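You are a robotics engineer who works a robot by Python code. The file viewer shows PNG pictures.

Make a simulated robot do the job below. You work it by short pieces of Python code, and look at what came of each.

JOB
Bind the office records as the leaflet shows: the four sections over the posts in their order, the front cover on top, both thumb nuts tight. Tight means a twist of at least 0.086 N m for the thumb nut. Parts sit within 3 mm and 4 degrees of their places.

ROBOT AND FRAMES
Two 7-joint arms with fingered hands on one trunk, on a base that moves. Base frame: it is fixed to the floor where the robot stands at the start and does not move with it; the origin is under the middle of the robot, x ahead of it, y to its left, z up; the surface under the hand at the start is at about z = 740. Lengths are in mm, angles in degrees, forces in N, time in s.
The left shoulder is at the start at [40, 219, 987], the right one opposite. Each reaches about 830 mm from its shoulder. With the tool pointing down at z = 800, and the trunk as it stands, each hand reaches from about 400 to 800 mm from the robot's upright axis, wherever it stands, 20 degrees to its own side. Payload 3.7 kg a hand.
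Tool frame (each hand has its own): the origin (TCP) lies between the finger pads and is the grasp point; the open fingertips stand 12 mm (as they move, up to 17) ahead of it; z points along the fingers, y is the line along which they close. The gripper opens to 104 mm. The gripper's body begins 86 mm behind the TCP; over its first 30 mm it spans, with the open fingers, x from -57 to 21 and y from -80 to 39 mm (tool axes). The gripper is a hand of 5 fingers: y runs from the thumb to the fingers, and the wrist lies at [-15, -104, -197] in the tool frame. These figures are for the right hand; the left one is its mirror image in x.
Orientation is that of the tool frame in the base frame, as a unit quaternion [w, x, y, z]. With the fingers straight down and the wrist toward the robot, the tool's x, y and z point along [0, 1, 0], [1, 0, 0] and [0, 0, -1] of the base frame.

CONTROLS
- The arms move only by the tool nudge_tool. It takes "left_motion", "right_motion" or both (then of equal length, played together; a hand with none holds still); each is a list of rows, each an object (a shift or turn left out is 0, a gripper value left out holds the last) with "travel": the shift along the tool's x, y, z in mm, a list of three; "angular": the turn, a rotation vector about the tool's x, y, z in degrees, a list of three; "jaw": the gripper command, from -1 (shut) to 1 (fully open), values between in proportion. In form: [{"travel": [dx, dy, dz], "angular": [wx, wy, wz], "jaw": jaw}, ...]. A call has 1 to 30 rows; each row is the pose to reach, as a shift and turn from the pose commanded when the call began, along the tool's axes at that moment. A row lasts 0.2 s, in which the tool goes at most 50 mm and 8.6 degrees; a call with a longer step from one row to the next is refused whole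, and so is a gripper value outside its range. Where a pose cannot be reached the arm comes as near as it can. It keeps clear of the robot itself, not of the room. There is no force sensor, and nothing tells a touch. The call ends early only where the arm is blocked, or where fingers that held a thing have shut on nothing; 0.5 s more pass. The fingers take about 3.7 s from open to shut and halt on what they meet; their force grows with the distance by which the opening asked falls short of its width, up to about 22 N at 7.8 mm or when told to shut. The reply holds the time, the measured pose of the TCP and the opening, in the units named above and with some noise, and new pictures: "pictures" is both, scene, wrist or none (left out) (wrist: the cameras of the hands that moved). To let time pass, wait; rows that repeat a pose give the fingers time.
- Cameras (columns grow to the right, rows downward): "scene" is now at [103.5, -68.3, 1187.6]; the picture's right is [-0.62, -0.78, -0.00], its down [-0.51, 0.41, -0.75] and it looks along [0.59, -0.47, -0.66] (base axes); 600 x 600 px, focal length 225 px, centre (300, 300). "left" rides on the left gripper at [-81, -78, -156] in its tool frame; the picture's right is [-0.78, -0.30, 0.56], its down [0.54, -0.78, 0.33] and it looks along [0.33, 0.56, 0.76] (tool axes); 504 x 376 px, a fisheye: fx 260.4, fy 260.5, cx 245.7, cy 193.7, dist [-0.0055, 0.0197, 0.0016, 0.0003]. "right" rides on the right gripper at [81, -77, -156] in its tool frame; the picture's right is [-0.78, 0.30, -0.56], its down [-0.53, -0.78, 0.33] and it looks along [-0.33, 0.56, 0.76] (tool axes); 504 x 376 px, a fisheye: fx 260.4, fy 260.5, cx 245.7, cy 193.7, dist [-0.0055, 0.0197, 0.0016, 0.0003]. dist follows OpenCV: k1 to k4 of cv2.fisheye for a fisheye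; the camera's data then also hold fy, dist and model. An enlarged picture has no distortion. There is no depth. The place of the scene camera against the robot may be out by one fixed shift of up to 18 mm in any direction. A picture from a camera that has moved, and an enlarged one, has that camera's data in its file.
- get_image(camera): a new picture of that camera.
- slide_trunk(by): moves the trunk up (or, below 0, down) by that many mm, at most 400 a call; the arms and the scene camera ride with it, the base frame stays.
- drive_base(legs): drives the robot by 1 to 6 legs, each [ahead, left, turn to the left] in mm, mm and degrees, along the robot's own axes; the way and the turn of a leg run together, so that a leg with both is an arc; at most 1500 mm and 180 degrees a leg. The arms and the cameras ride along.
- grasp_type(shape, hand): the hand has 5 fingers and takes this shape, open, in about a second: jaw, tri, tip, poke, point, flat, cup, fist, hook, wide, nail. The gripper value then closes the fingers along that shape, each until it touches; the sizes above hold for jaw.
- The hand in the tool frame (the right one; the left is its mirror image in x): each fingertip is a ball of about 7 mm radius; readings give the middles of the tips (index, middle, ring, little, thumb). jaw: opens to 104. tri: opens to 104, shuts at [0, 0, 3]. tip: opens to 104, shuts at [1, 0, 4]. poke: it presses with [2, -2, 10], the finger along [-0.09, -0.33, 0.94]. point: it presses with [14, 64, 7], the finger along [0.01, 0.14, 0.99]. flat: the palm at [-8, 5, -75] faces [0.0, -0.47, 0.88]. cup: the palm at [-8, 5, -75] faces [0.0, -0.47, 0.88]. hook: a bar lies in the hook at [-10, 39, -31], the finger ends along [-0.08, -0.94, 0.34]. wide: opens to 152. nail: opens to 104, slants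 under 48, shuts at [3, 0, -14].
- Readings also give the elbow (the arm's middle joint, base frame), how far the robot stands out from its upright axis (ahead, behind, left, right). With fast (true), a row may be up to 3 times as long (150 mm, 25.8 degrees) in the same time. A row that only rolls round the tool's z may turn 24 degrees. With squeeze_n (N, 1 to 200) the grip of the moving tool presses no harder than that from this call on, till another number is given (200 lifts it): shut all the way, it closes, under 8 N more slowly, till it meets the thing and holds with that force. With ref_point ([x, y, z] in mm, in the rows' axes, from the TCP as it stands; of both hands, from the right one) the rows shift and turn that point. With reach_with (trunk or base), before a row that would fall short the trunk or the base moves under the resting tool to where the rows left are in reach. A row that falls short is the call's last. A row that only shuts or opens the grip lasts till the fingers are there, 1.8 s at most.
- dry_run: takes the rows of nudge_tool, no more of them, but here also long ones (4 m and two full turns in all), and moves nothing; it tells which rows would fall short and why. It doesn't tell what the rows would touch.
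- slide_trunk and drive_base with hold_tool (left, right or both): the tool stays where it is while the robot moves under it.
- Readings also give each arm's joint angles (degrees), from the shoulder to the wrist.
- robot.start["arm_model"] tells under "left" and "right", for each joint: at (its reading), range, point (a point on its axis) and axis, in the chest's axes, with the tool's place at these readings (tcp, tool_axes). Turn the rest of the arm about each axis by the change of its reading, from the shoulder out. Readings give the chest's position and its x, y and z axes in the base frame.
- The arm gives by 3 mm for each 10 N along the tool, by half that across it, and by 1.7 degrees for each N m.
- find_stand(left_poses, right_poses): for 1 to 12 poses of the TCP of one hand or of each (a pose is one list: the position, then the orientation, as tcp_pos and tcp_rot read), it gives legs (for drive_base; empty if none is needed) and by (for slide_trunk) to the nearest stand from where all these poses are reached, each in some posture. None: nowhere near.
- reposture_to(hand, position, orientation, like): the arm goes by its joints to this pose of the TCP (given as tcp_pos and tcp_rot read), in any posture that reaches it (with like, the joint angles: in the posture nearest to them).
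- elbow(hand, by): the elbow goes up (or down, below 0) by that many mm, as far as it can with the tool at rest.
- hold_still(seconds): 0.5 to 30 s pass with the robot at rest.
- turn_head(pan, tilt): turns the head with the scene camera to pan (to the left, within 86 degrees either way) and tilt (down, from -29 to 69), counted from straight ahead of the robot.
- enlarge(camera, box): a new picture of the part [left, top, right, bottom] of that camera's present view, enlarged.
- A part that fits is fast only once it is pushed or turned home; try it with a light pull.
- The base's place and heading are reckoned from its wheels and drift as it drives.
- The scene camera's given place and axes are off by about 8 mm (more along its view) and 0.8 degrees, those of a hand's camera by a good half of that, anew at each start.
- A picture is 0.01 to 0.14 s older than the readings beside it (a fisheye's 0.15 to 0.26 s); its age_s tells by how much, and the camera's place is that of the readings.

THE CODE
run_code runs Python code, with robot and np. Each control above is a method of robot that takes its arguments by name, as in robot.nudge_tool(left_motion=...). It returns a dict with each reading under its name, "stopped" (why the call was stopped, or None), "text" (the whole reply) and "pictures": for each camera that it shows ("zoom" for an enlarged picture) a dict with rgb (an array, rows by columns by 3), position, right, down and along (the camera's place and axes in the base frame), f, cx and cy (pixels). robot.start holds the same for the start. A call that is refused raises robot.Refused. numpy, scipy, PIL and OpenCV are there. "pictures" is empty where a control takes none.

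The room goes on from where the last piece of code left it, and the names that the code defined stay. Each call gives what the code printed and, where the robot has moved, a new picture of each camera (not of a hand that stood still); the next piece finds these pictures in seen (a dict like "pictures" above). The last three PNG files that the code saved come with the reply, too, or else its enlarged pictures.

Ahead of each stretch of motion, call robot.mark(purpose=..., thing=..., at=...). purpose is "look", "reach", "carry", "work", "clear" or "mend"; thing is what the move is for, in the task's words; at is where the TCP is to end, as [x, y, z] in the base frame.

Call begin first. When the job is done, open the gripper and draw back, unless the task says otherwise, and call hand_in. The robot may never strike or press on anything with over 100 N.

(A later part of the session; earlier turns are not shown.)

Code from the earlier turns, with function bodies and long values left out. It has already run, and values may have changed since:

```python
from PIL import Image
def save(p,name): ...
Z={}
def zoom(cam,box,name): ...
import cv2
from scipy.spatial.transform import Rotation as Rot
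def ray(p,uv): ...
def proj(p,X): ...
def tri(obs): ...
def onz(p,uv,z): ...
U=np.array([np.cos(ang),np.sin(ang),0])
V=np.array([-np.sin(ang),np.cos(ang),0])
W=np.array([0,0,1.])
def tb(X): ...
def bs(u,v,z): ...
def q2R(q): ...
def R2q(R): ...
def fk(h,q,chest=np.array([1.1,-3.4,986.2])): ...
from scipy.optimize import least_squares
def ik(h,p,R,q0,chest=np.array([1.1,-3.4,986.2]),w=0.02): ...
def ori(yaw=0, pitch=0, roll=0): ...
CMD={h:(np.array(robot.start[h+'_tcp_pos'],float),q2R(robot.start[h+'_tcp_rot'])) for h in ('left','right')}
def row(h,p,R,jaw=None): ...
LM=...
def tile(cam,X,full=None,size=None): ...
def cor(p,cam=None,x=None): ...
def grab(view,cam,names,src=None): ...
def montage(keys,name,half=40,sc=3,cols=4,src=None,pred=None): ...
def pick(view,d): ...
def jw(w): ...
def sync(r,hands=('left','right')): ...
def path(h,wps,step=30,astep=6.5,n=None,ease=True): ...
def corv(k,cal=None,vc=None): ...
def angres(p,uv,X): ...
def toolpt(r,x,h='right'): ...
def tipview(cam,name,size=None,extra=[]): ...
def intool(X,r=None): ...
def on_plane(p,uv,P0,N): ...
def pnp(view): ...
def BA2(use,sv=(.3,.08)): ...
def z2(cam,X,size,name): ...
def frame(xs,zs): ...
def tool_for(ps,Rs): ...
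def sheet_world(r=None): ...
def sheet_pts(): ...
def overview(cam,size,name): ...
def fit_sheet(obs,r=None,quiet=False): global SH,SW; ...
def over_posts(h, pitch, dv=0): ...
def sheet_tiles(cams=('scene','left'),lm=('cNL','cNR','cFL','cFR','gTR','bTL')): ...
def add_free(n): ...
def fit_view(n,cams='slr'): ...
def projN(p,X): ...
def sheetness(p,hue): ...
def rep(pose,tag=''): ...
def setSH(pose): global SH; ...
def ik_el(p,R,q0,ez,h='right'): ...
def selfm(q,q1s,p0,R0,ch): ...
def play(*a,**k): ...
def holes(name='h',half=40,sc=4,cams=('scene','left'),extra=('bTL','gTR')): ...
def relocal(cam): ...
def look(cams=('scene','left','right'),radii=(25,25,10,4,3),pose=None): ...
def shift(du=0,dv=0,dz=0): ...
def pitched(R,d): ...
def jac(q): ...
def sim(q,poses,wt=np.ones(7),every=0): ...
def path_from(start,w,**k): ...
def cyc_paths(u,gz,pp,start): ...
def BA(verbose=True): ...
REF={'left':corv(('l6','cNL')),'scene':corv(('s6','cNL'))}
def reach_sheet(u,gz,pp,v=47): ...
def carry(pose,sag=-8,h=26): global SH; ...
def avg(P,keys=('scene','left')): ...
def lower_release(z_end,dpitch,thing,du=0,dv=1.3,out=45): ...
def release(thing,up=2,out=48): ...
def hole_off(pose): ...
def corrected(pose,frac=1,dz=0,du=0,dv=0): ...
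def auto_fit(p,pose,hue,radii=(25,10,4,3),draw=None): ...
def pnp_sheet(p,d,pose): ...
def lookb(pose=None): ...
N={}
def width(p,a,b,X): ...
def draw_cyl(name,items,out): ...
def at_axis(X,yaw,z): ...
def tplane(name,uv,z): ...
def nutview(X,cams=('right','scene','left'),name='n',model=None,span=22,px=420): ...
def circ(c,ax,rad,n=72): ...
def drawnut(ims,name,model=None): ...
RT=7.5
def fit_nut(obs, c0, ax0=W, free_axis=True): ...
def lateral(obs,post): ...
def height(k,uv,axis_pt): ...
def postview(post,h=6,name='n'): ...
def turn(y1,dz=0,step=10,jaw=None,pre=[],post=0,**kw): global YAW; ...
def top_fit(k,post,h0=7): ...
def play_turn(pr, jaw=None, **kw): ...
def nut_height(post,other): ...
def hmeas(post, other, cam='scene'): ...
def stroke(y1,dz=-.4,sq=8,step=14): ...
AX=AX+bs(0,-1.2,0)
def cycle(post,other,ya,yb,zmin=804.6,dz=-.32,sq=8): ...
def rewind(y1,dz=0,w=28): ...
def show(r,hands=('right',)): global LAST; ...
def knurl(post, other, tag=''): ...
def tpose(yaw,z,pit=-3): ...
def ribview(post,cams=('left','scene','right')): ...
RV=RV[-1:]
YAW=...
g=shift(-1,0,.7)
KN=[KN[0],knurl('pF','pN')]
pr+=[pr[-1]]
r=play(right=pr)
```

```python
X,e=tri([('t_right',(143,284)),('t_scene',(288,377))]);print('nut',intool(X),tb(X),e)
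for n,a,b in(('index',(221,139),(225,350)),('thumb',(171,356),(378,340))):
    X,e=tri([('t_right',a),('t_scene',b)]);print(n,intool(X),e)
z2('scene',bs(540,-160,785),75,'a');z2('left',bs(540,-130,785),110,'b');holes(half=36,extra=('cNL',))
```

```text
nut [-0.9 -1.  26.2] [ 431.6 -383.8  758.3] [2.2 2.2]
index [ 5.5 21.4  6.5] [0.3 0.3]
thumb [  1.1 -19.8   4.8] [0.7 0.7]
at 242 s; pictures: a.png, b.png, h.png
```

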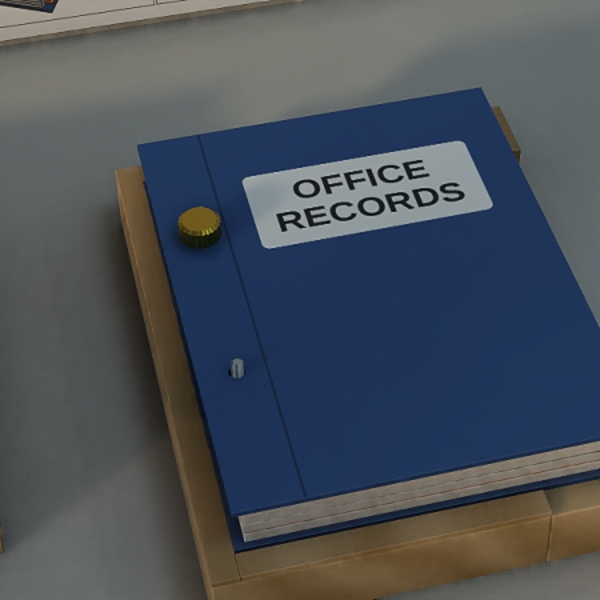

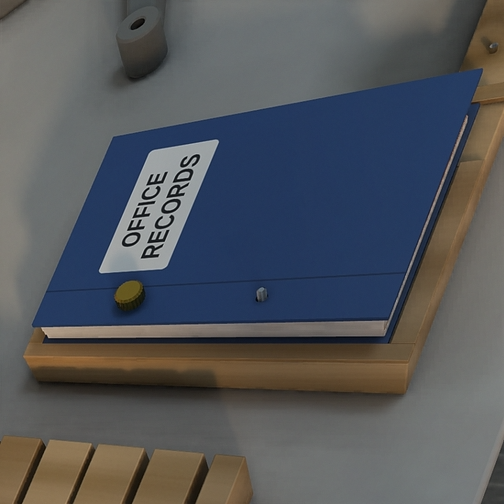

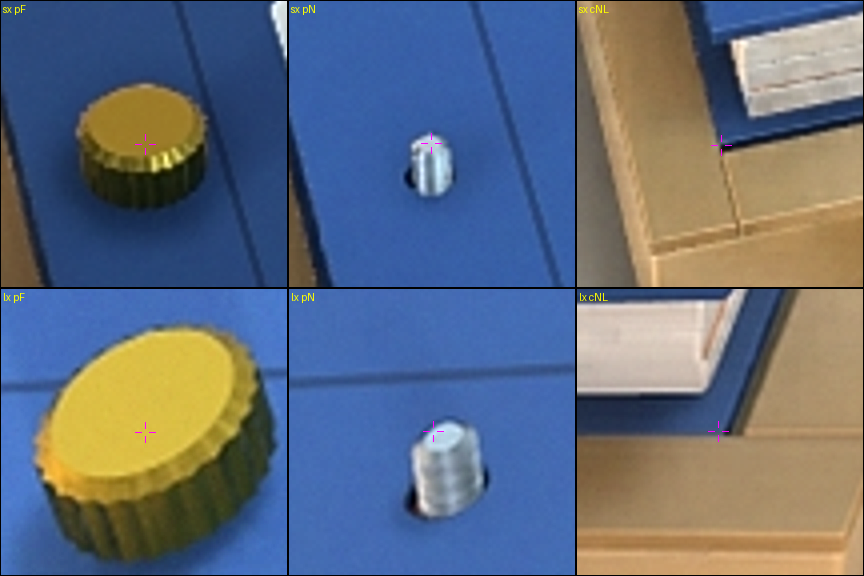

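```python
def nutview(X,cams=('right','scene','left'),name='n',model=None,span=22,px=420,box=None):
    ims=[]
    for c in cams:
        p=cor(tile(c,X,cor(robot.get_image(camera=c)['pictures'][c],c),box or{'right':84,'scene':100,'left':50}[c]))
        if c in REF:
            cp,sh,q=relocal(c)
            if q>.75:p.update(cp)
        a=X-p['position'];L=np.linalg.norm(a);a/=L;rt=np.cross(a,W);rt/=np.linalg.norm(rt);dn=np.cross(a,rt);f=px/2*L/span
        vcam=dict(position=p['position'],right=rt,down=dn,along=a,f=f,cx=px/2,cy=px/2)
        gx,gy=np.meshgrid(np.arange(px)+.5,np.arange(px)+.5);D=p['position']+((gx-px/2)/f)[...,None]*rt+((gy-px/2)/f)[...,None]*dn+a
        uv=projN(p,D.reshape(-1,3)).reshape(px,px,2).astype(np.float32)-.5
        im=cv2.remap(p['rgb'],uv[...,0],uv[...,1],cv2.INTER_CUBIC).astype(float);im=255*np.clip(im/np.percentile(im,99.7),0,1)**.8
        vcam['rgb']=im.astype(np.uint8);Z[name+c[0]]=vcam;ims.append(name+c[0])
    drawnut(ims,name,model);return ims
nutview(LM['pF']-2*W,name='n',span=16,px=400,box=30);nutview(LM['pN']-2*W,name='k',span=16,px=400,box=30)
for k in('nr','ns','nl','kr','ks','kl'):print(k,'elev %.1f'%np.degrees(np.arcsin(-Z[k]['along'][2])))
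```

```text
nr elev 19.0
ns elev 43.7
nl elev 45.9
kr elev 21.3
ks elev 48.0
kl elev 48.6
at 242 s; pictures: n.png, k.png
```

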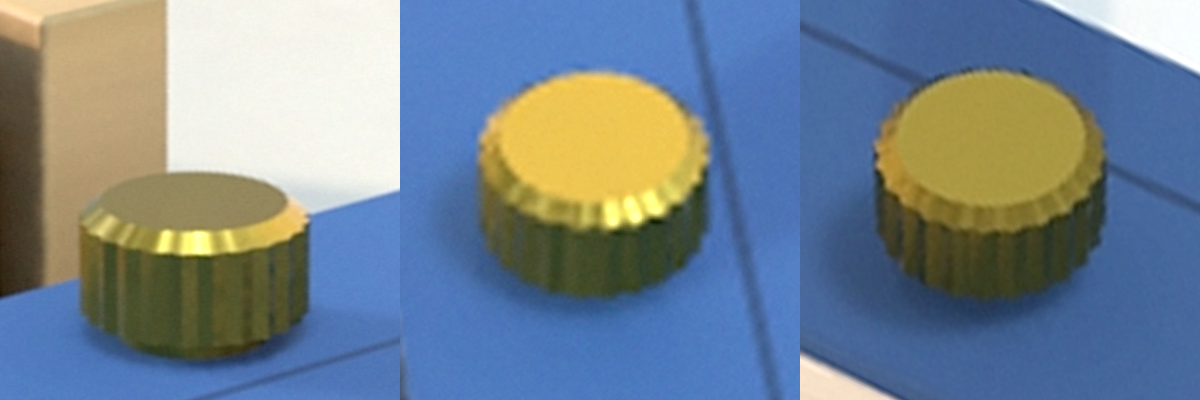

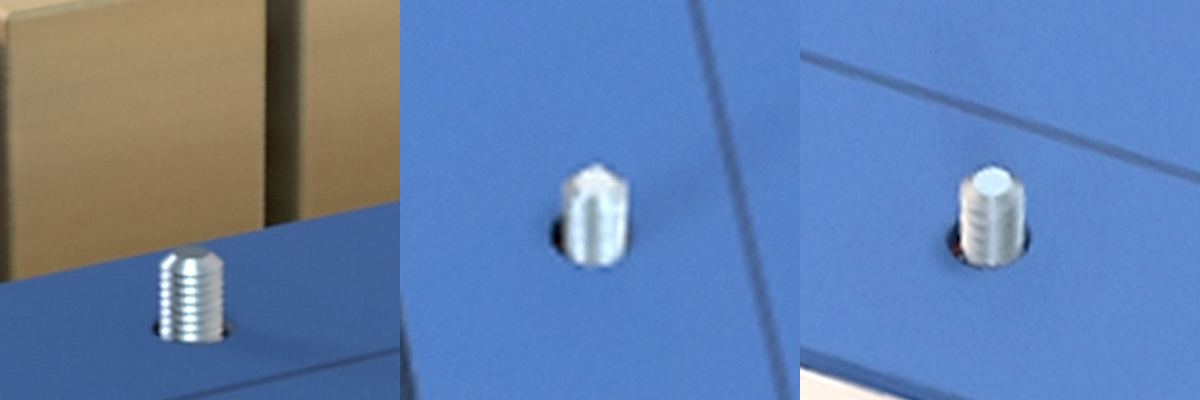

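```python
pr=path('right',[shift(-.9,-1.3,-23.6)],step=7)
r=play(right=pr+[pr[-1]],jaw=[jw(26)]*len(pr)+[-1],squeeze_n=8)
nutview(N['nut2']-4*W,('right','scene'),'k',None)
robot.mark(purpose='carry',thing='thumb nut',at=[float(x) for x in LM['pN']+10*W])
assert 4<r['right_grip_width']<14
r=play(right=[shift(0,0,1),shift(0,0,6),shift(0,0,13),shift(0,0,18),shift(0,0,20)],jaw=-1)
nutview(toolpt(LAST,[-2,1,5]),('right','scene'),'n',None)
```

```text
t 245.0 stopped None chest [-100.2, -3.2, 1136.6]
right tb [ 429.2 -383.4  764.2] err [ 0.2 -0.7  1.8] rot err [-0.4  0.  -0. ] w 9.2 q [45.2, 93.7, -83.8, 82.1, 148.9, -44.2, -95.4] elbow [ 174.4 -511.3 1138.7]
  tips [[6.2, 11.8, 3.6], [-11.0, 11.3, 4.1], [-28.8, 4.8, 1.2], [-43.5, 7.7, -12.7], [0.2, -14.2, 2.8]]
t 246.3 stopped None chest [-98.3, -2.7, 1135.8]
right tb [ 429.9 -383.4  782.4] err [ 0.8 -0.8  0. ] rot err [-0.1  0.  -0.1] w 8.2 q [45.9, 95.8, -82.0, 84.3, 146.5, -45.4, -92.4] elbow [ 168.4 -517.4 1144.7]
  tips [[6.0, 10.5, 5.1], [-11.0, 11.3, 4.1], [-28.8, 4.8, 1.2], [-43.5, 7.7, -12.7], [0.2, -14.2, 2.8]]
at 246 s; pictures: scene, right, k.png, n.png
```

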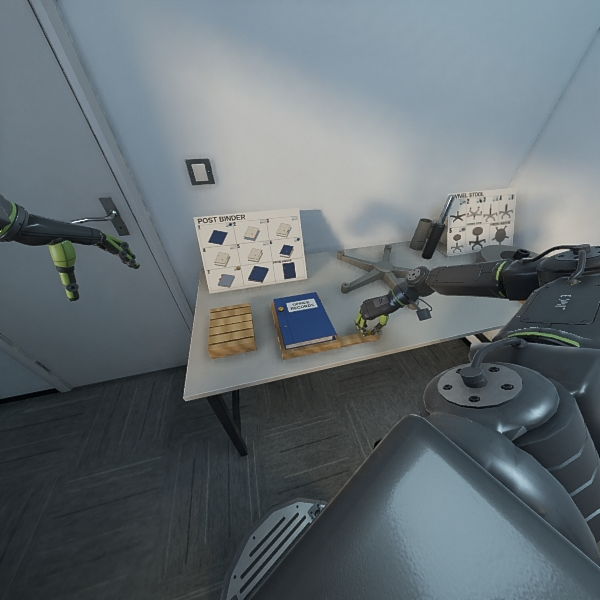

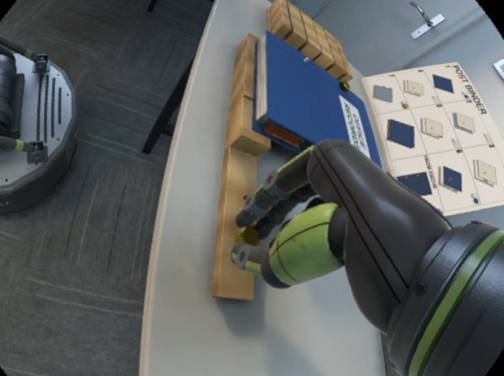

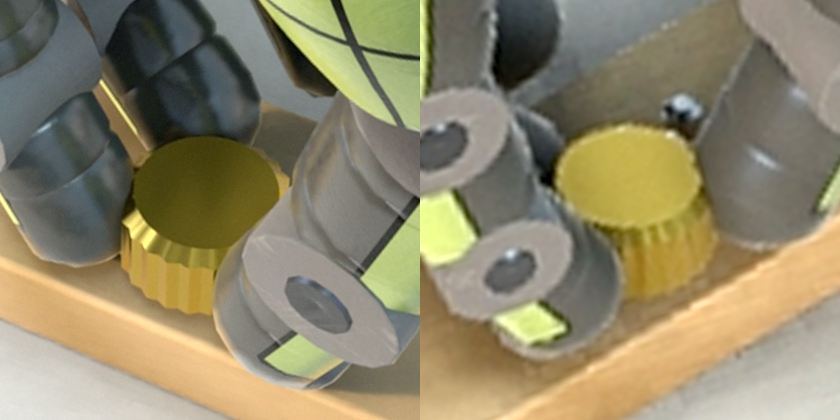

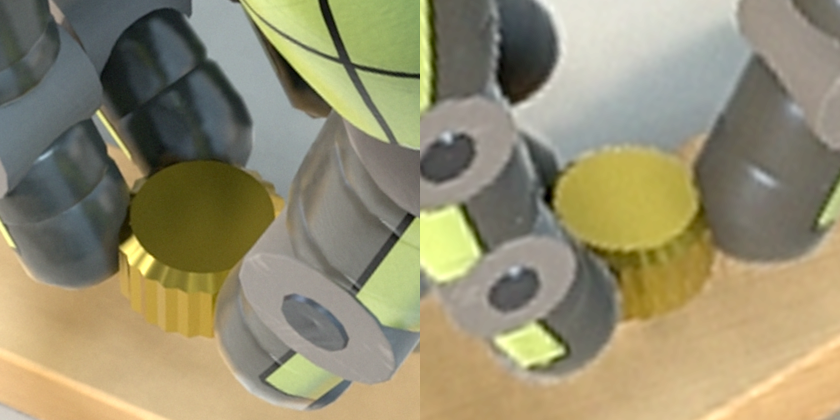

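```python
def fit_nut2(top,bot,c0):
    ks=list(top)
    def un(x):
        a=W+x[0]*U+x[1]*V;a/=np.linalg.norm(a);return a,{k:c0+x[3+2*i]*Z[k]['right']+x[4+2*i]*Z[k]['down'] for i,k in enumerate(ks)}
    def f(x):
        a,C=un(x);h=9+x[2]
        return np.r_[[np.linalg.norm(on_plane(k,uv,C[k],a)-C[k])-RT for k in ks for uv in top[k]],[np.linalg.norm(on_plane(k,uv,C[k]-h*a,a)-C[k]+h*a)-9.1 for k in ks for uv in bot[k]],x[2]*.3]
    s=least_squares(f,np.zeros(3+2*len(ks)));a,C=un(s.x);print('tilt u,v',np.degrees(tb(a)[:2]),'in tool',np.degrees((CMD['right'][1].T@a)[:2]),'h',9+s.x[2],'rms %.2f'%np.sqrt((s.fun**2).mean()));return a
a=fit_nut2({'nr':[(131,215),(150,255),(200,272),(245,258),(273,215),(255,176),(203,160),(152,177)],'ns':[(139,203),(208,250),(278,203),(208,154)]},{'nr':[(130,305),(160,328),(200,336)],'ns':[(215,320),(250,312),(280,292)]},toolpt(LAST,[-2,1,1.5]))
at=CMD['right'][1].T@a;assert np.hypot(at[0],at[1])<.2
RC=Rot.from_rotvec(np.cross(at,[0,0,-1.])).as_matrix()   # levels the nut
NT=np.array([-1.5,.8,0.])
def lev(X,yaw,z,f=1):
    R=ori(yaw)@Rot.from_rotvec(Rot.from_matrix(RC).as_rotvec()*f).as_matrix();return np.array([X[0],X[1],z])-R@NT,R
AXF=AX.copy();AX=LM['pN']+(AXF-LM['pF'])+bs(.5,0,0)
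pr=path('right',[(CMD['right'][0]+bs(3,15,40),ori(73)),(bs(470,-240,840),lev(AX,88,0)[1]),lev(AX,100,822)],step=24,astep=6);pr+=[pr[-1]];print(len(pr))
t=robot.dry_run(right_motion=[row('right',*x) for x in pr[::2]+[at_axis(AX,y,808) for y in range(100,-101,-20)]])['text'];print(t[:300])
r=play(right=pr)
nutview(toolpt(LAST,[-1.5,.5,12]),('right','scene','left'),'n',None,span=26)
```

```text
tilt u,v [ 3.8 -0.2] in tool [-3.7  1. ] h 8.542025651759896 rms 0.20
16
every row is in reach
right fingertips at the last pose, as now bent (base frame): [[400.0, -341.0, 803.0], [386.0, -331.0, 804.0], [376.0, -316.0, 807.0], [363.0, -309.0, 820.0], [410.0, -317.0, 805.0]]
t 250.5 stopped None chest [-99.6, -2.1, 1134.8]
right tb [ 501.1 -127.7  822.1] err [ 0.3 -1.4  0.2] rot err [-0.2  0.  -0.1] w 8.2 q [63.1, 62.8, -72.8, 79.9, 114.2, -61.1, -71.8] elbow [ 288.3 -408.  1067.5]
  tips [[6.0, 10.5, 5.1], [-11.0, 11.3, 4.1], [-28.8, 4.8, 1.2], [-43.5, 7.7, -12.7], [0.2, -14.2, 2.8]]
at 250 s; pictures: scene, right, n.png
```

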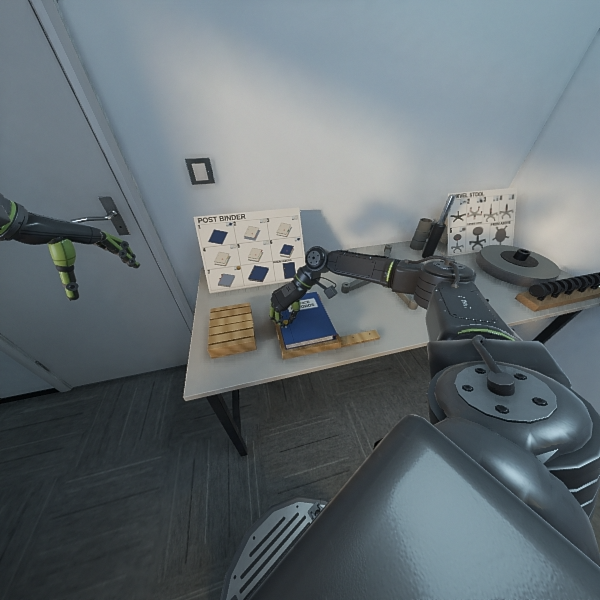

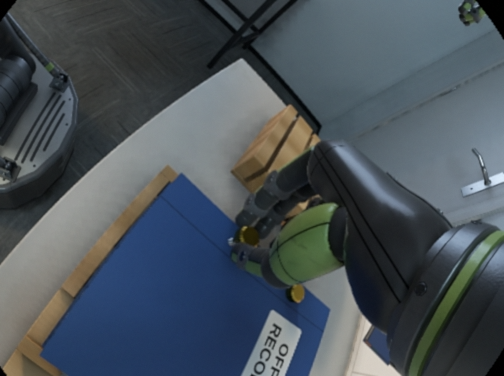

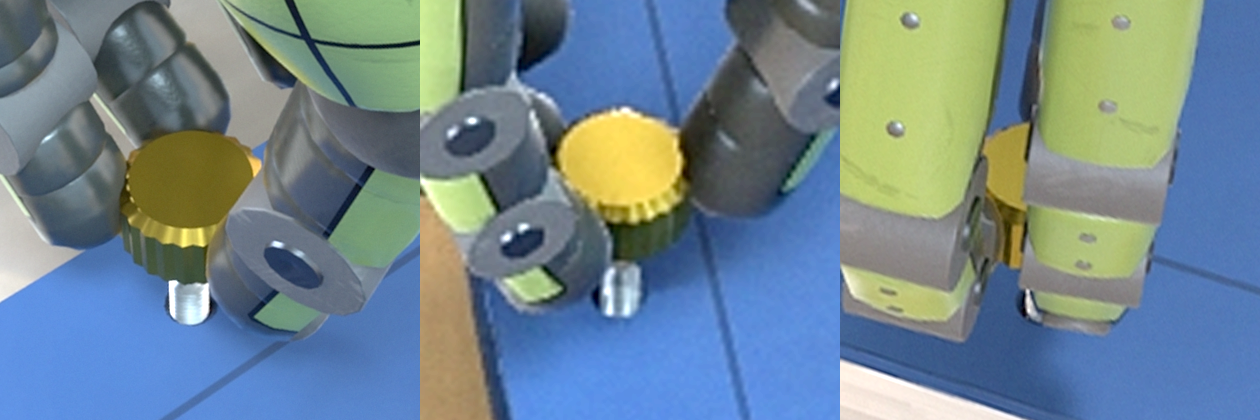

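```python
d=lateral({'nr':((192,179),(189,308)),'ns':((205,158),(202,268))},LM['pN'])
AX=AX-d
pr=[lev(AX,100,z) for z in(820,816.5,813.5,811.5,810,809)]
r=play(right=pr);postview('pN',name='k');top_fit('ks','pN');top_fit('kl','pN')
```

```text
nr offset 0.63 post predicted [202.2 254.5]
ns offset 0.39 post predicted [202.5 265.5]
nut-post [ 0.4 -0.5  0. ] res [0. 0.]
t 252.1 stopped None chest [-98.1, -1.4, 1135.7]
right tb [ 499.6 -127.4  809.1] err [-0.8 -1.6  0.2] rot err [-0.3  0.  -0.2] w 9.2 q [61.8, 62.1, -72.7, 78.7, 114.4, -60.4, -73.1] elbow [ 285.7 -405.7 1062.6]
  tips [[5.6, 10.7, 3.5], [-11.0, 11.3, 4.1], [-28.8, 4.8, 1.2], [-43.5, 7.7, -12.7], [0.2, -14.2, 2.8]]
ks nut top over tip 7.25 lateral -0.45 score 12.2
kl nut top over tip 8.00 lateral -0.35 score 10.3
at 252 s; pictures: scene, right, k.png
```

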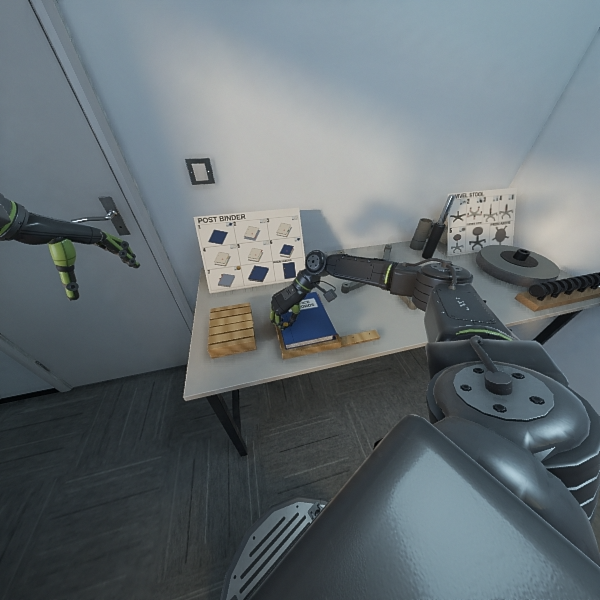

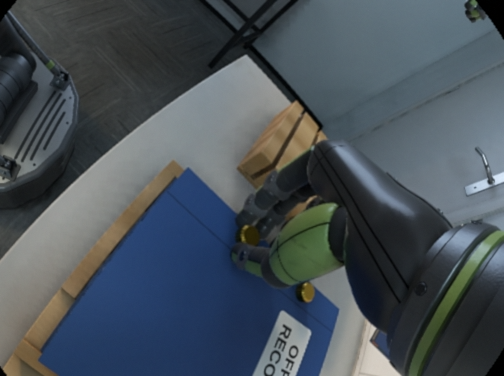

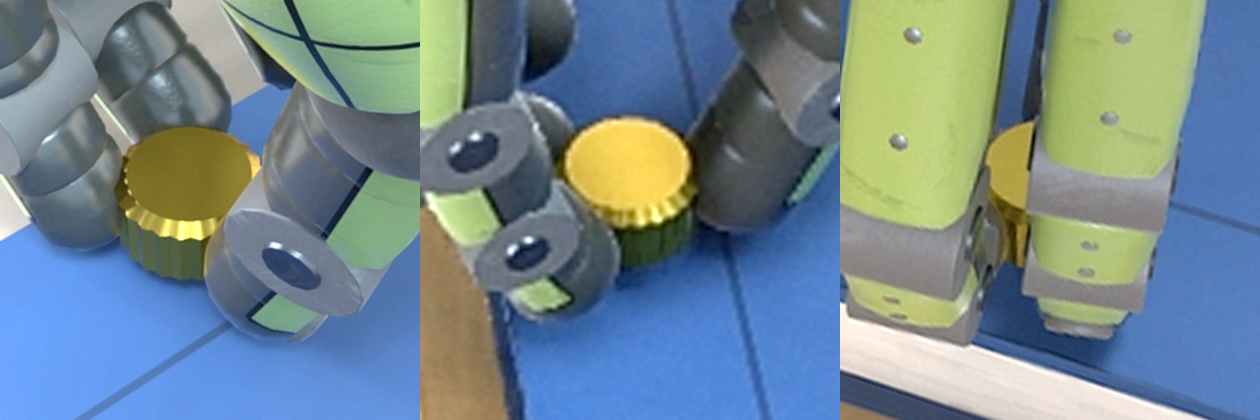

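```python
robot.mark(purpose='work',thing='thumb nut',at=[float(x) for x in at_axis(AX,0,807)[0]])
ys=[100,97,90,82,74,66,58,50];pr=[lev(AX,y,808.3-.1*i,max(0,1-i/6)) for i,y in enumerate(ys)]
pr+=[at_axis(AX,y,807.6) for y in list(np.arange(41.7,-72,-8.3))+[-73,-77,-78]];YAW=-78
r=play(right=pr,jaw=-1);postview('pN',name='k')
r=rewind(112);hmeas('pN','pF')
drops=[0,cycle('pN','pF',112,-78,dz=-.15,zmin=806.8)];print(drops)
```

```text
t 257.6 stopped None chest [-99.1, -2.7, 1135.8]
right tb [ 503.3 -124.1  808.1] err [ 0.3 -0.4  0.5] rot err [-0.1 -0.1 -0.2] w 8.1 q [65.7, 38.6, -75.9, 82.2, 49.0, -115.8, 140.5] elbow [ 332.9 -287.7 1035.9]
  tips [[6.9, 11.1, 5.0], [-11.0, 11.3, 4.1], [-28.8, 4.8, 1.2], [-43.5, 7.7, -12.7], [0.2, -13.1, 3.8]]
t 261.5 stopped None chest [-97.6, -1.3, 1135.9]
right tb [ 498.9 -125.4  807. ] err [-1.7  0.7 -0.6] rot err [-0.6  0.1 -0.1] w 27.4 q [68.5, 56.1, -79.7, 68.1, 120.0, -71.8, -85.3] elbow [ 310.8 -376.3 1069.1]
  tips [[6.0, 20.8, 4.4], [-11.5, 20.9, 4.0], [-28.2, 21.1, 1.4], [-42.7, 24.3, -12.1], [0.1, -21.7, 2.8]]
scene drop 0.00 {'nut': [0.0, 0.0, 1.0], 'ref': [0.0, 0.0, 1.0]}
t 265.8 stopped None chest [-97.8, -1.6, 1135.7]
right tb [ 503.3 -124.5  808.4] err [ 0.2 -0.8  0.9] rot err [ 0.1  0.2 -0.3] w 5.3 q [68.8, 39.3, -80.9, 82.5, 52.5, -113.5, 142.4] elbow [ 335.5 -289.2 1046.7]
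  tips [[6.8, 9.1, 3.9], [-10.6, 11.3, 4.1], [-28.9, 5.0, -0.2], [-42.5, 5.5, -13.7], [0.0, -12.7, 2.8]]
t 269.8 stopped None chest [-97.9, -2.2, 1135.5]
right tb [ 500.7 -126.6  808.2] err [ 0.1 -0.5  0.8] rot err [-0.8  0.1 -0.2] w 26.9 q [70.4, 56.1, -83.0, 67.5, 122.3, -71.0, -86.5] elbow [ 310.9 -376.1 1075. ]
  tips [[5.5, 21.1, 4.1], [-11.2, 21.8, 4.0], [-28.1, 20.4, 0.0], [-42.7, 23.7, -12.0], [-0.1, -20.6, 3.1]]
scene drop 0.96 {'nut': [0.0, 0.6, 0.99], 'ref': [1.4, -0.1, 0.49]}
[0, np.float64(0.9641162485930437)]
at 270 s; pictures: scene, right, k.png, n.png
```

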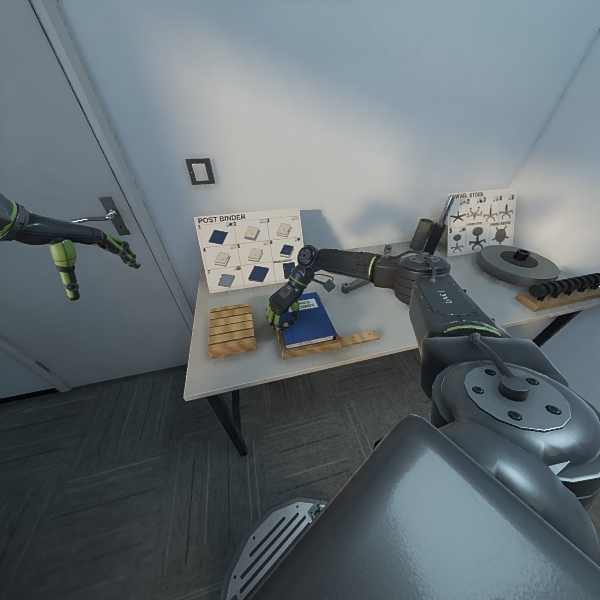

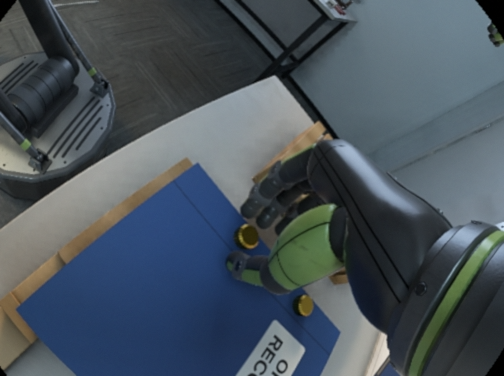

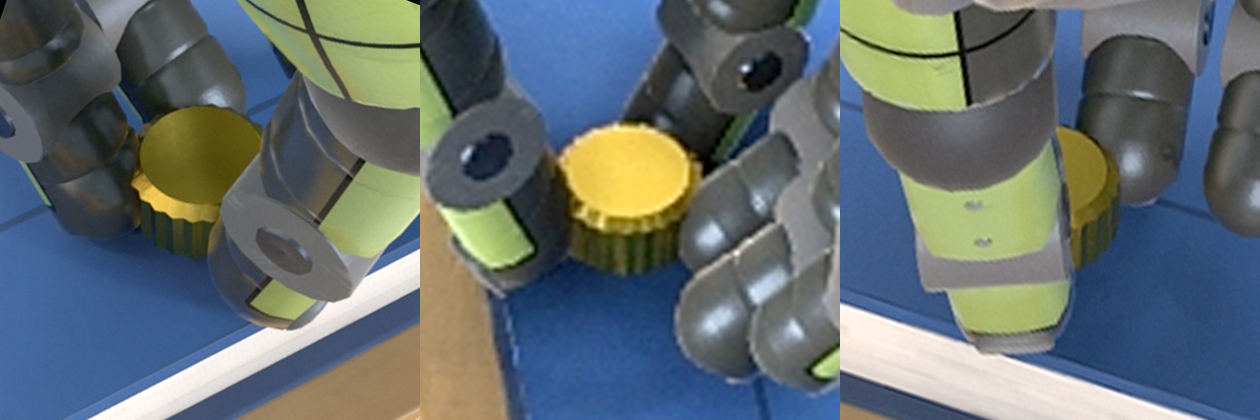

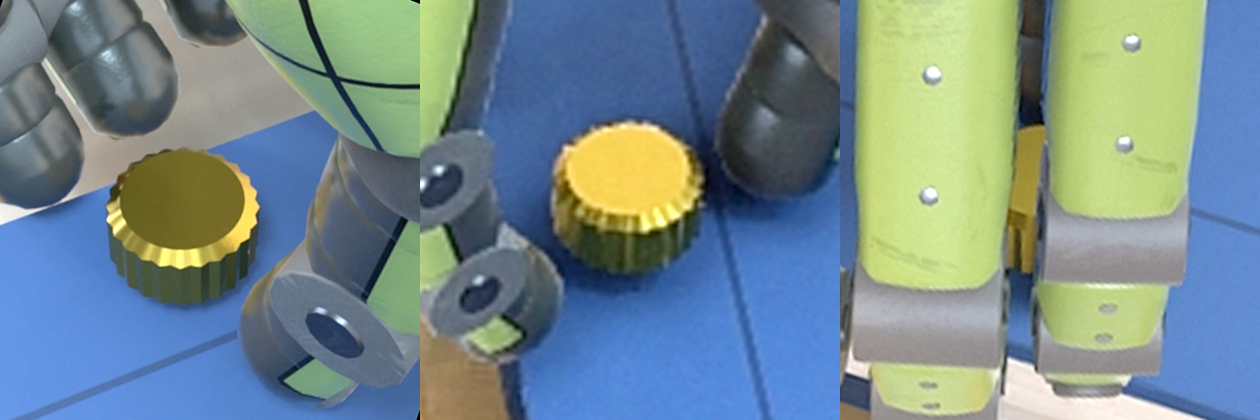

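```python
hmeas=lambda post,other:top_fit('ns',post,6.5)
hs=[hmeas('pN','pF')];QUIET=True
for i in range(5):
    hs.append(cycle('pN','pF',112,-78,dz=-.15,zmin=806.8))
    if len(hs)>2 and hs[-3]-hs[-1]<.4:break
print(np.round(hs,2).tolist(),LAST['right_joint angles'])
```

```text
ns nut top over tip 6.30 lateral -0.35 score 14.0
t 273.9 z 807.7 w 7.3 [[5.7, 11.1, 3.5], [-12.2, 8.0, 4.1], [0.0, -14.3, 3.1]]
t 277.9 z 807.9 w 30.2 [[5.7, 20.0, 4.5], [-10.7, 20.7, 4.5], [0.3, -23.7, 3.6]]
ns nut top over tip 5.70 lateral -0.45 score 15.1
t 282.3 z 806.6 w 9.7 [[6.4, 12.9, 3.6], [-11.1, 9.7, 4.0], [2.4, -13.2, 2.8]]
t 286.3 z 807.6 w 29.7 [[5.9, 21.3, 3.0], [-10.7, 21.9, 4.0], [-1.2, -22.1, 2.9]]
ns nut top over tip 5.15 lateral -0.40 score 14.2
t 290.9 z 807.5 w 12.4 [[5.3, 15.5, 3.6], [-11.4, 10.9, 2.5], [0.3, -11.4, 3.6]]
t 294.7 z 808.7 w 27.8 [[6.2, 20.9, 4.1], [-11.0, 20.4, 4.4], [0.0, -24.4, 3.6]]
ns nut top over tip 5.15 lateral -0.65 score 14.6
t 299.1 z 807.6 w 8.5 [[6.6, 10.9, 4.5], [-11.3, 10.2, 3.9], [1.0, -15.2, 3.2]]
t 303.0 z 809.2 w 28.3 [[6.1, 21.5, 3.9], [-11.2, 20.7, 4.4], [-0.7, -21.8, 2.9]]
ns nut top over tip 4.55 lateral -0.60 score 15.2
t 307.5 z 807.4 w 9.3 [[5.9, 15.9, 2.7], [-10.7, 9.9, 4.1], [1.6, -11.7, 2.6]]
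t 311.3 z 809.4 w 29.3 [[5.7, 21.1, 3.7], [-11.8, 21.8, 3.9], [-0.1, -25.1, 2.8]]
ns nut top over tip 4.25 lateral -0.50 score 15.5
[6.3, 5.7, 5.15, 5.15, 4.55, 4.25] [72.2, 56.1, -86.4, 67.5, 124.0, -69.8, -87.2]
at 311 s; pictures: scene, k.png, n.png
```

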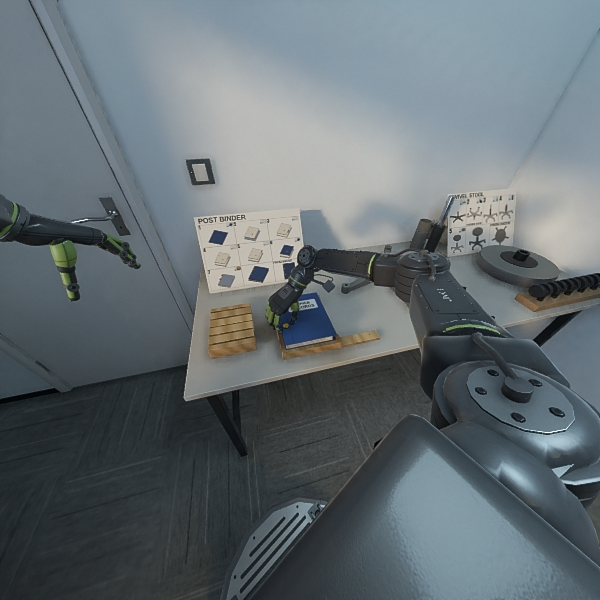

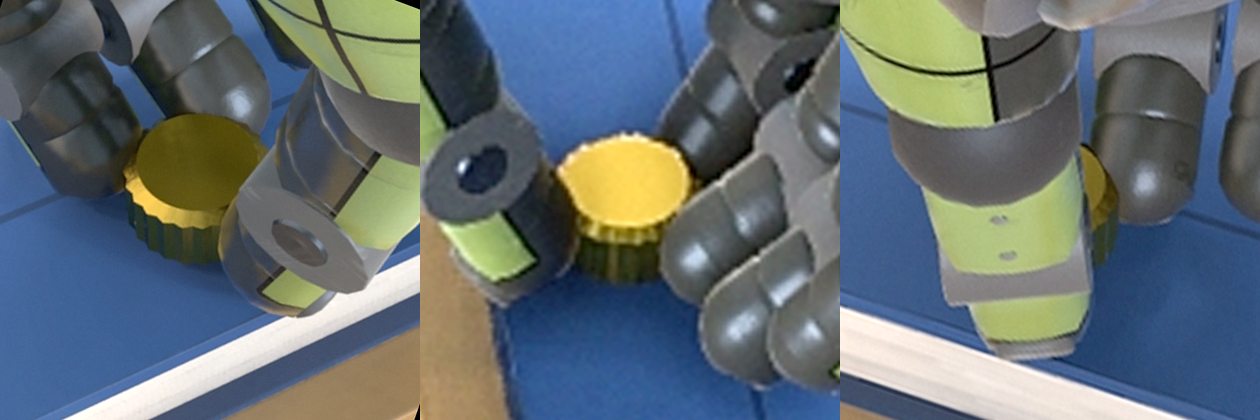

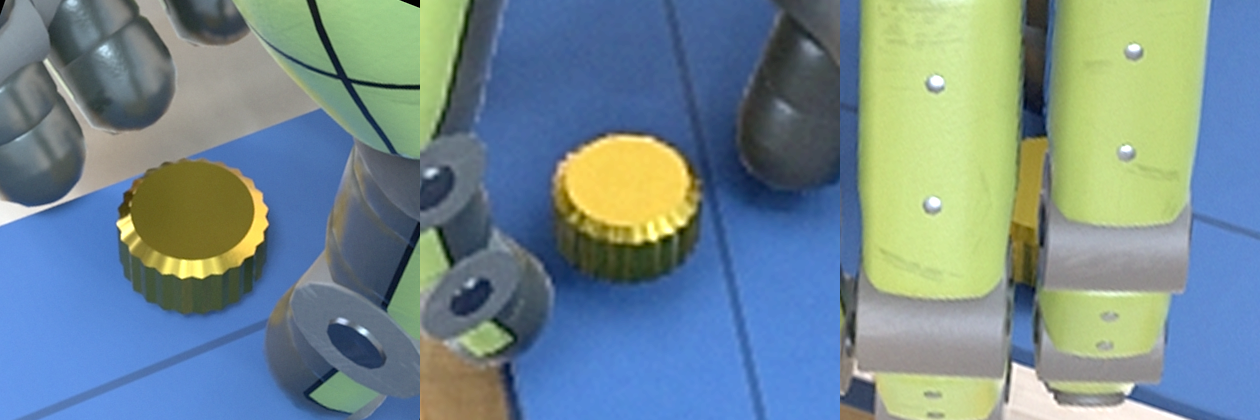

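```python
hs.append(cycle('pN','pF',112,-78,dz=0,zmin=806.8))
def handzoom():return robot.enlarge(camera='right',box=[210,200,290,280])['pictures']['zoom']['rgb']
HZ=[]
for i,y in enumerate([40,8,-24,-52,-78]):
    r=play_turn(turn(y,0,step=14 if i==0 else 10,pre=[CMD['right']] if i==0 else []),jaw=-1);HZ.append(cv2.resize(handzoom(),(360,360)));print(y)
    if r['right_fingertips'][4][0]<-2.2:break
Image.fromarray(np.hstack(HZ)).save('hz.png');postview('pN');hmeas('pN','pF')
```

```text
t 315.6 z 807.5 w 7.1 [[6.2, 11.0, 4.5], [-11.1, 9.7, 4.4], [0.9, -14.5, 2.9]]
t 319.6 z 807.3 w 27.6 [[6.3, 20.6, 4.5], [-10.5, 20.2, 4.4], [-0.1, -21.8, 2.7]]
ns nut top over tip 3.40 lateral -0.45 score 15.2
t 322.6 z 808.3 w 7.3 [[6.8, 11.4, 5.2], [-10.7, 9.7, 4.0], [-1.6, -14.4, 2.7]]
40
t 324.1 z 808.8 w 9.0 [[5.5, 8.8, 4.2], [-11.3, 13.4, 4.4], [0.0, -12.9, 3.4]]
8
t 325.5 z 807.1 w 10.4 [[5.7, 8.1, 2.7], [-10.2, 13.7, 5.0], [-0.6, -13.1, 3.3]]
-24
t 326.8 z 807.9 w 8.2 [[5.7, 8.1, 2.7], [-10.9, 12.6, 5.1], [1.0, -12.1, 3.2]]
-52
t 328.0 z 808.2 w 8.7 [[5.7, 8.1, 2.7], [-10.9, 14.5, 5.0], [-0.5, -12.0, 3.2]]
-78
ns nut top over tip 3.55 lateral 0.60 score 9.5
at 328 s; pictures: scene, right, k.png, hz.png, n.png
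```

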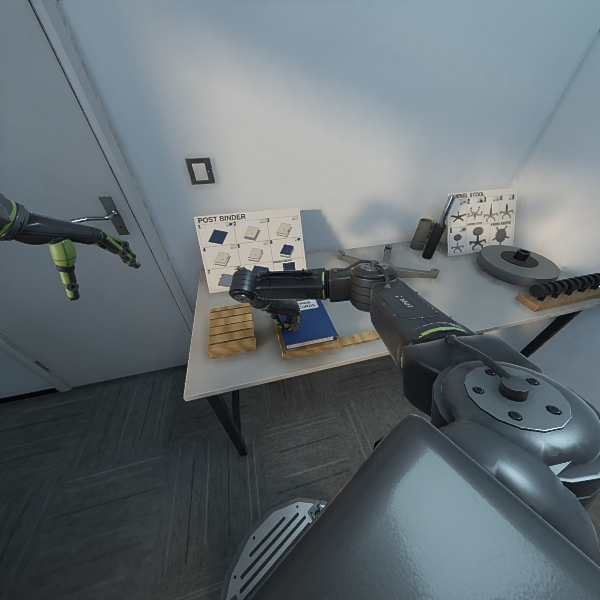

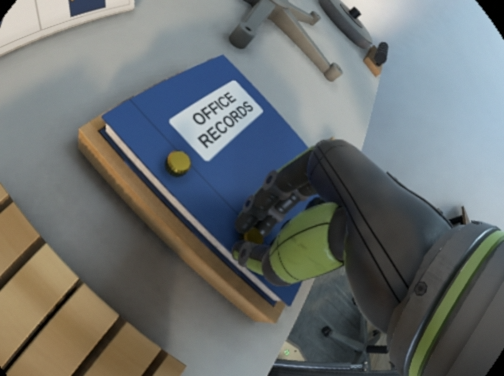

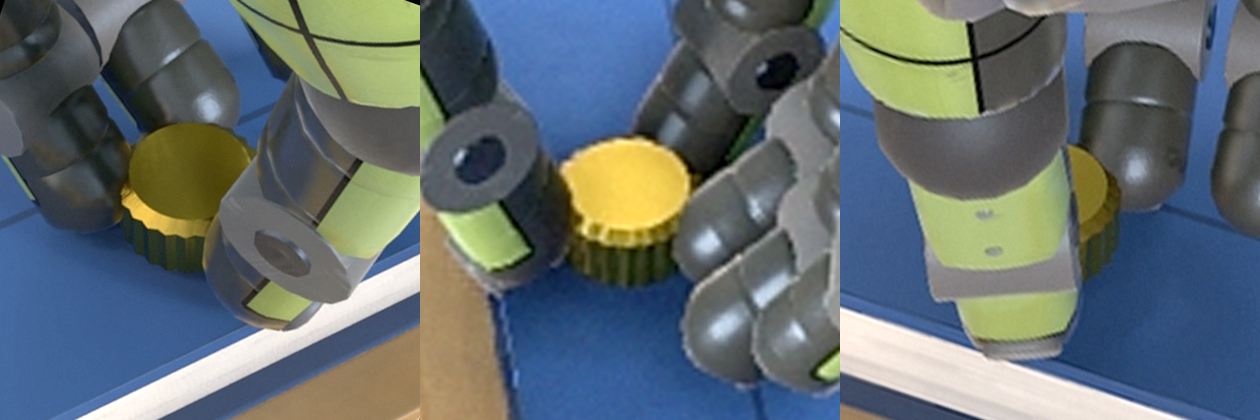

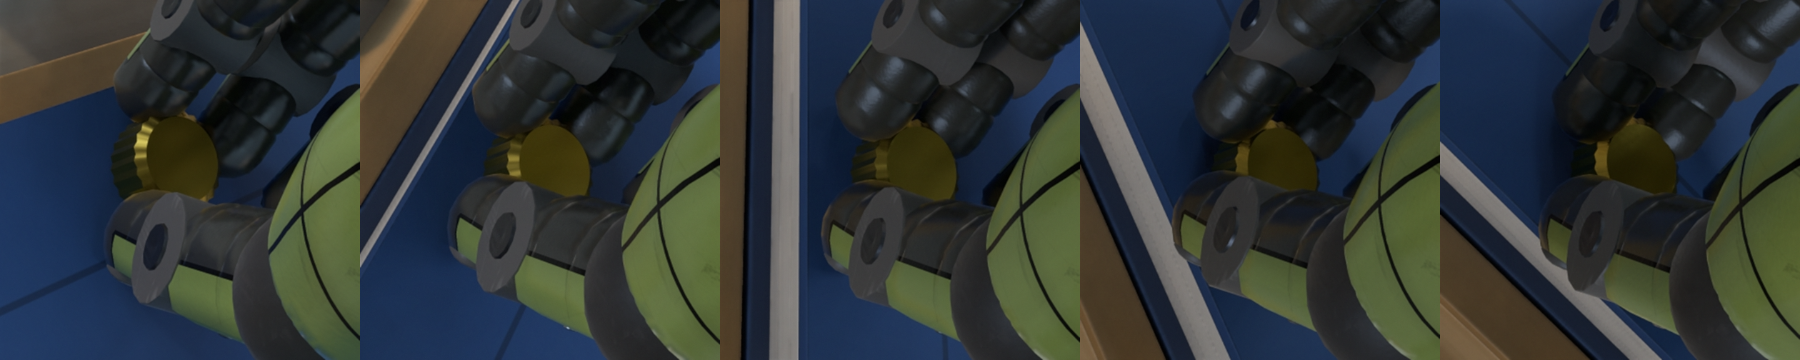

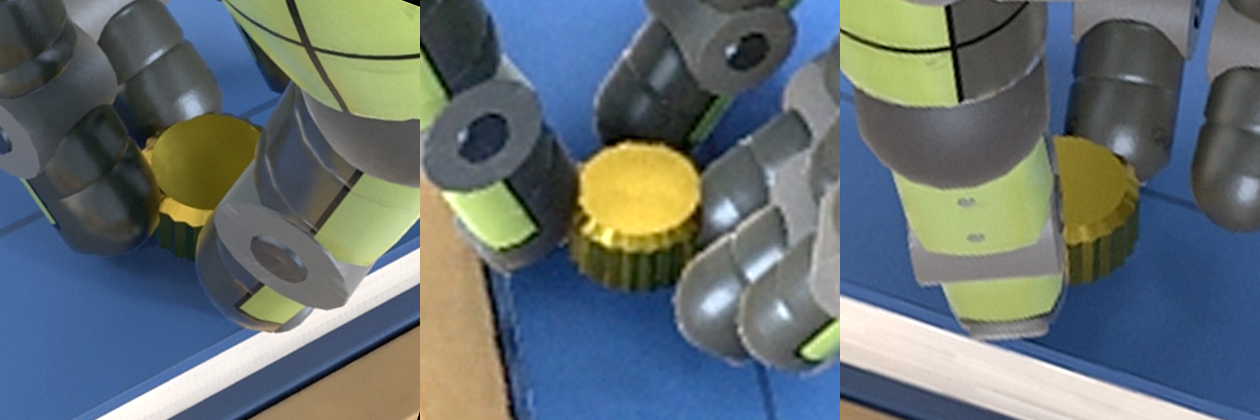

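```python
QUIET=False
r=rewind(100,dz=-.4);postview('pN',name='k');top_fit('ks','pN',5)
NT=np.array([-9.3,-.7,0])
robot.mark(purpose='work',thing='thumb nut',at=[float(x) for x in tpose(60,806.3)[0]])
g=tpose(100,806.3);pr=path('right',[g],n=3)+[g]
r=play(right=pr,jaw=[jw(28)]*3+[-1],squeeze_n=200)
RV=[ribview('pN')]
for y1 in(82,64):
    pr=[tpose(YAW+(y1-YAW)*t,806.3) for t in(.15,.42,.7,.92,1)];YAW=y1
    r=play(right=pr,jaw=-1);RV.append(ribview('pN'))
Image.fromarray(np.vstack(RV)).save('q.png')
```

```text
t 331.8 stopped None chest [-98.5, -2.3, 1137.2]
right tb [ 499.8 -125.6  807.4] err [-0.6  0.2  1. ] rot err [-0.4  0.4 -0.2] w 27.2 q [71.2, 60.2, -86.3, 74.6, 121.6, -60.6, -74.6] elbow [ 301.5 -393.  1082.4]
  tips [[5.9, 20.8, 4.2], [-11.4, 20.9, 4.3], [-28.2, 22.0, 0.9], [-42.1, 24.1, -12.2], [-0.2, -22.1, 2.1]]
ks nut top over tip 2.95 lateral 0.65 score 14.6
t 334.4 stopped None chest [-98.9, -2.6, 1137.2]
right tb [ 490.1 -127.   807.1] err [-2.4 -1.3  0.8] rot err [ 0.   0.2 -0.5] w 3.1 q [69.3, 62.0, -85.0, 76.3, 124.0, -59.4, -76.7] elbow [ 295.6 -401.9 1078.9]
  tips [[4.9, 2.0, 1.5], [-10.6, 10.7, 4.2], [-27.9, 2.8, -0.2], [-42.4, 4.9, -11.5], [2.5, -7.3, 2.2]]
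t 335.9 stopped None chest [-97.8, -1.0, 1136.7]
right tb [ 488.6 -120.   806.2] err [-4.1  2.8 -0.1] rot err [-0.2  0.8 -0.6] w 0.0 q [71.3, 67.0, -90.3, 86.8, 118.1, -43.5, -55.8] elbow [ 282.3 -422.4 1091.2]
  tips [[1.4, 6.5, 4.9], [-11.9, 5.9, 4.2], [-28.2, -0.1, 0.6], [-42.8, 2.0, -11.9], [0.7, -0.5, 1.3]]
t 337.4 stopped None chest [-97.4, -0.6, 1135.7]
right tb [ 493.1 -117.9  808.6] err [-0.6  2.2  2.3] rot err [-0.5  0.4 -0.5] w 0.0 q [74.5, 70.3, -95.9, 96.0, 97.6, -31.2, -22.0] elbow [ 274.3 -436.  1102.8]
  tips [[6.3, -0.2, 2.2], [-11.9, 8.4, 4.5], [-28.2, -0.1, 0.6], [-42.9, 1.1, -12.1], [-1.8, 7.8, -3.3]]
at 337 s; pictures: scene, right, k.png, q.png
```

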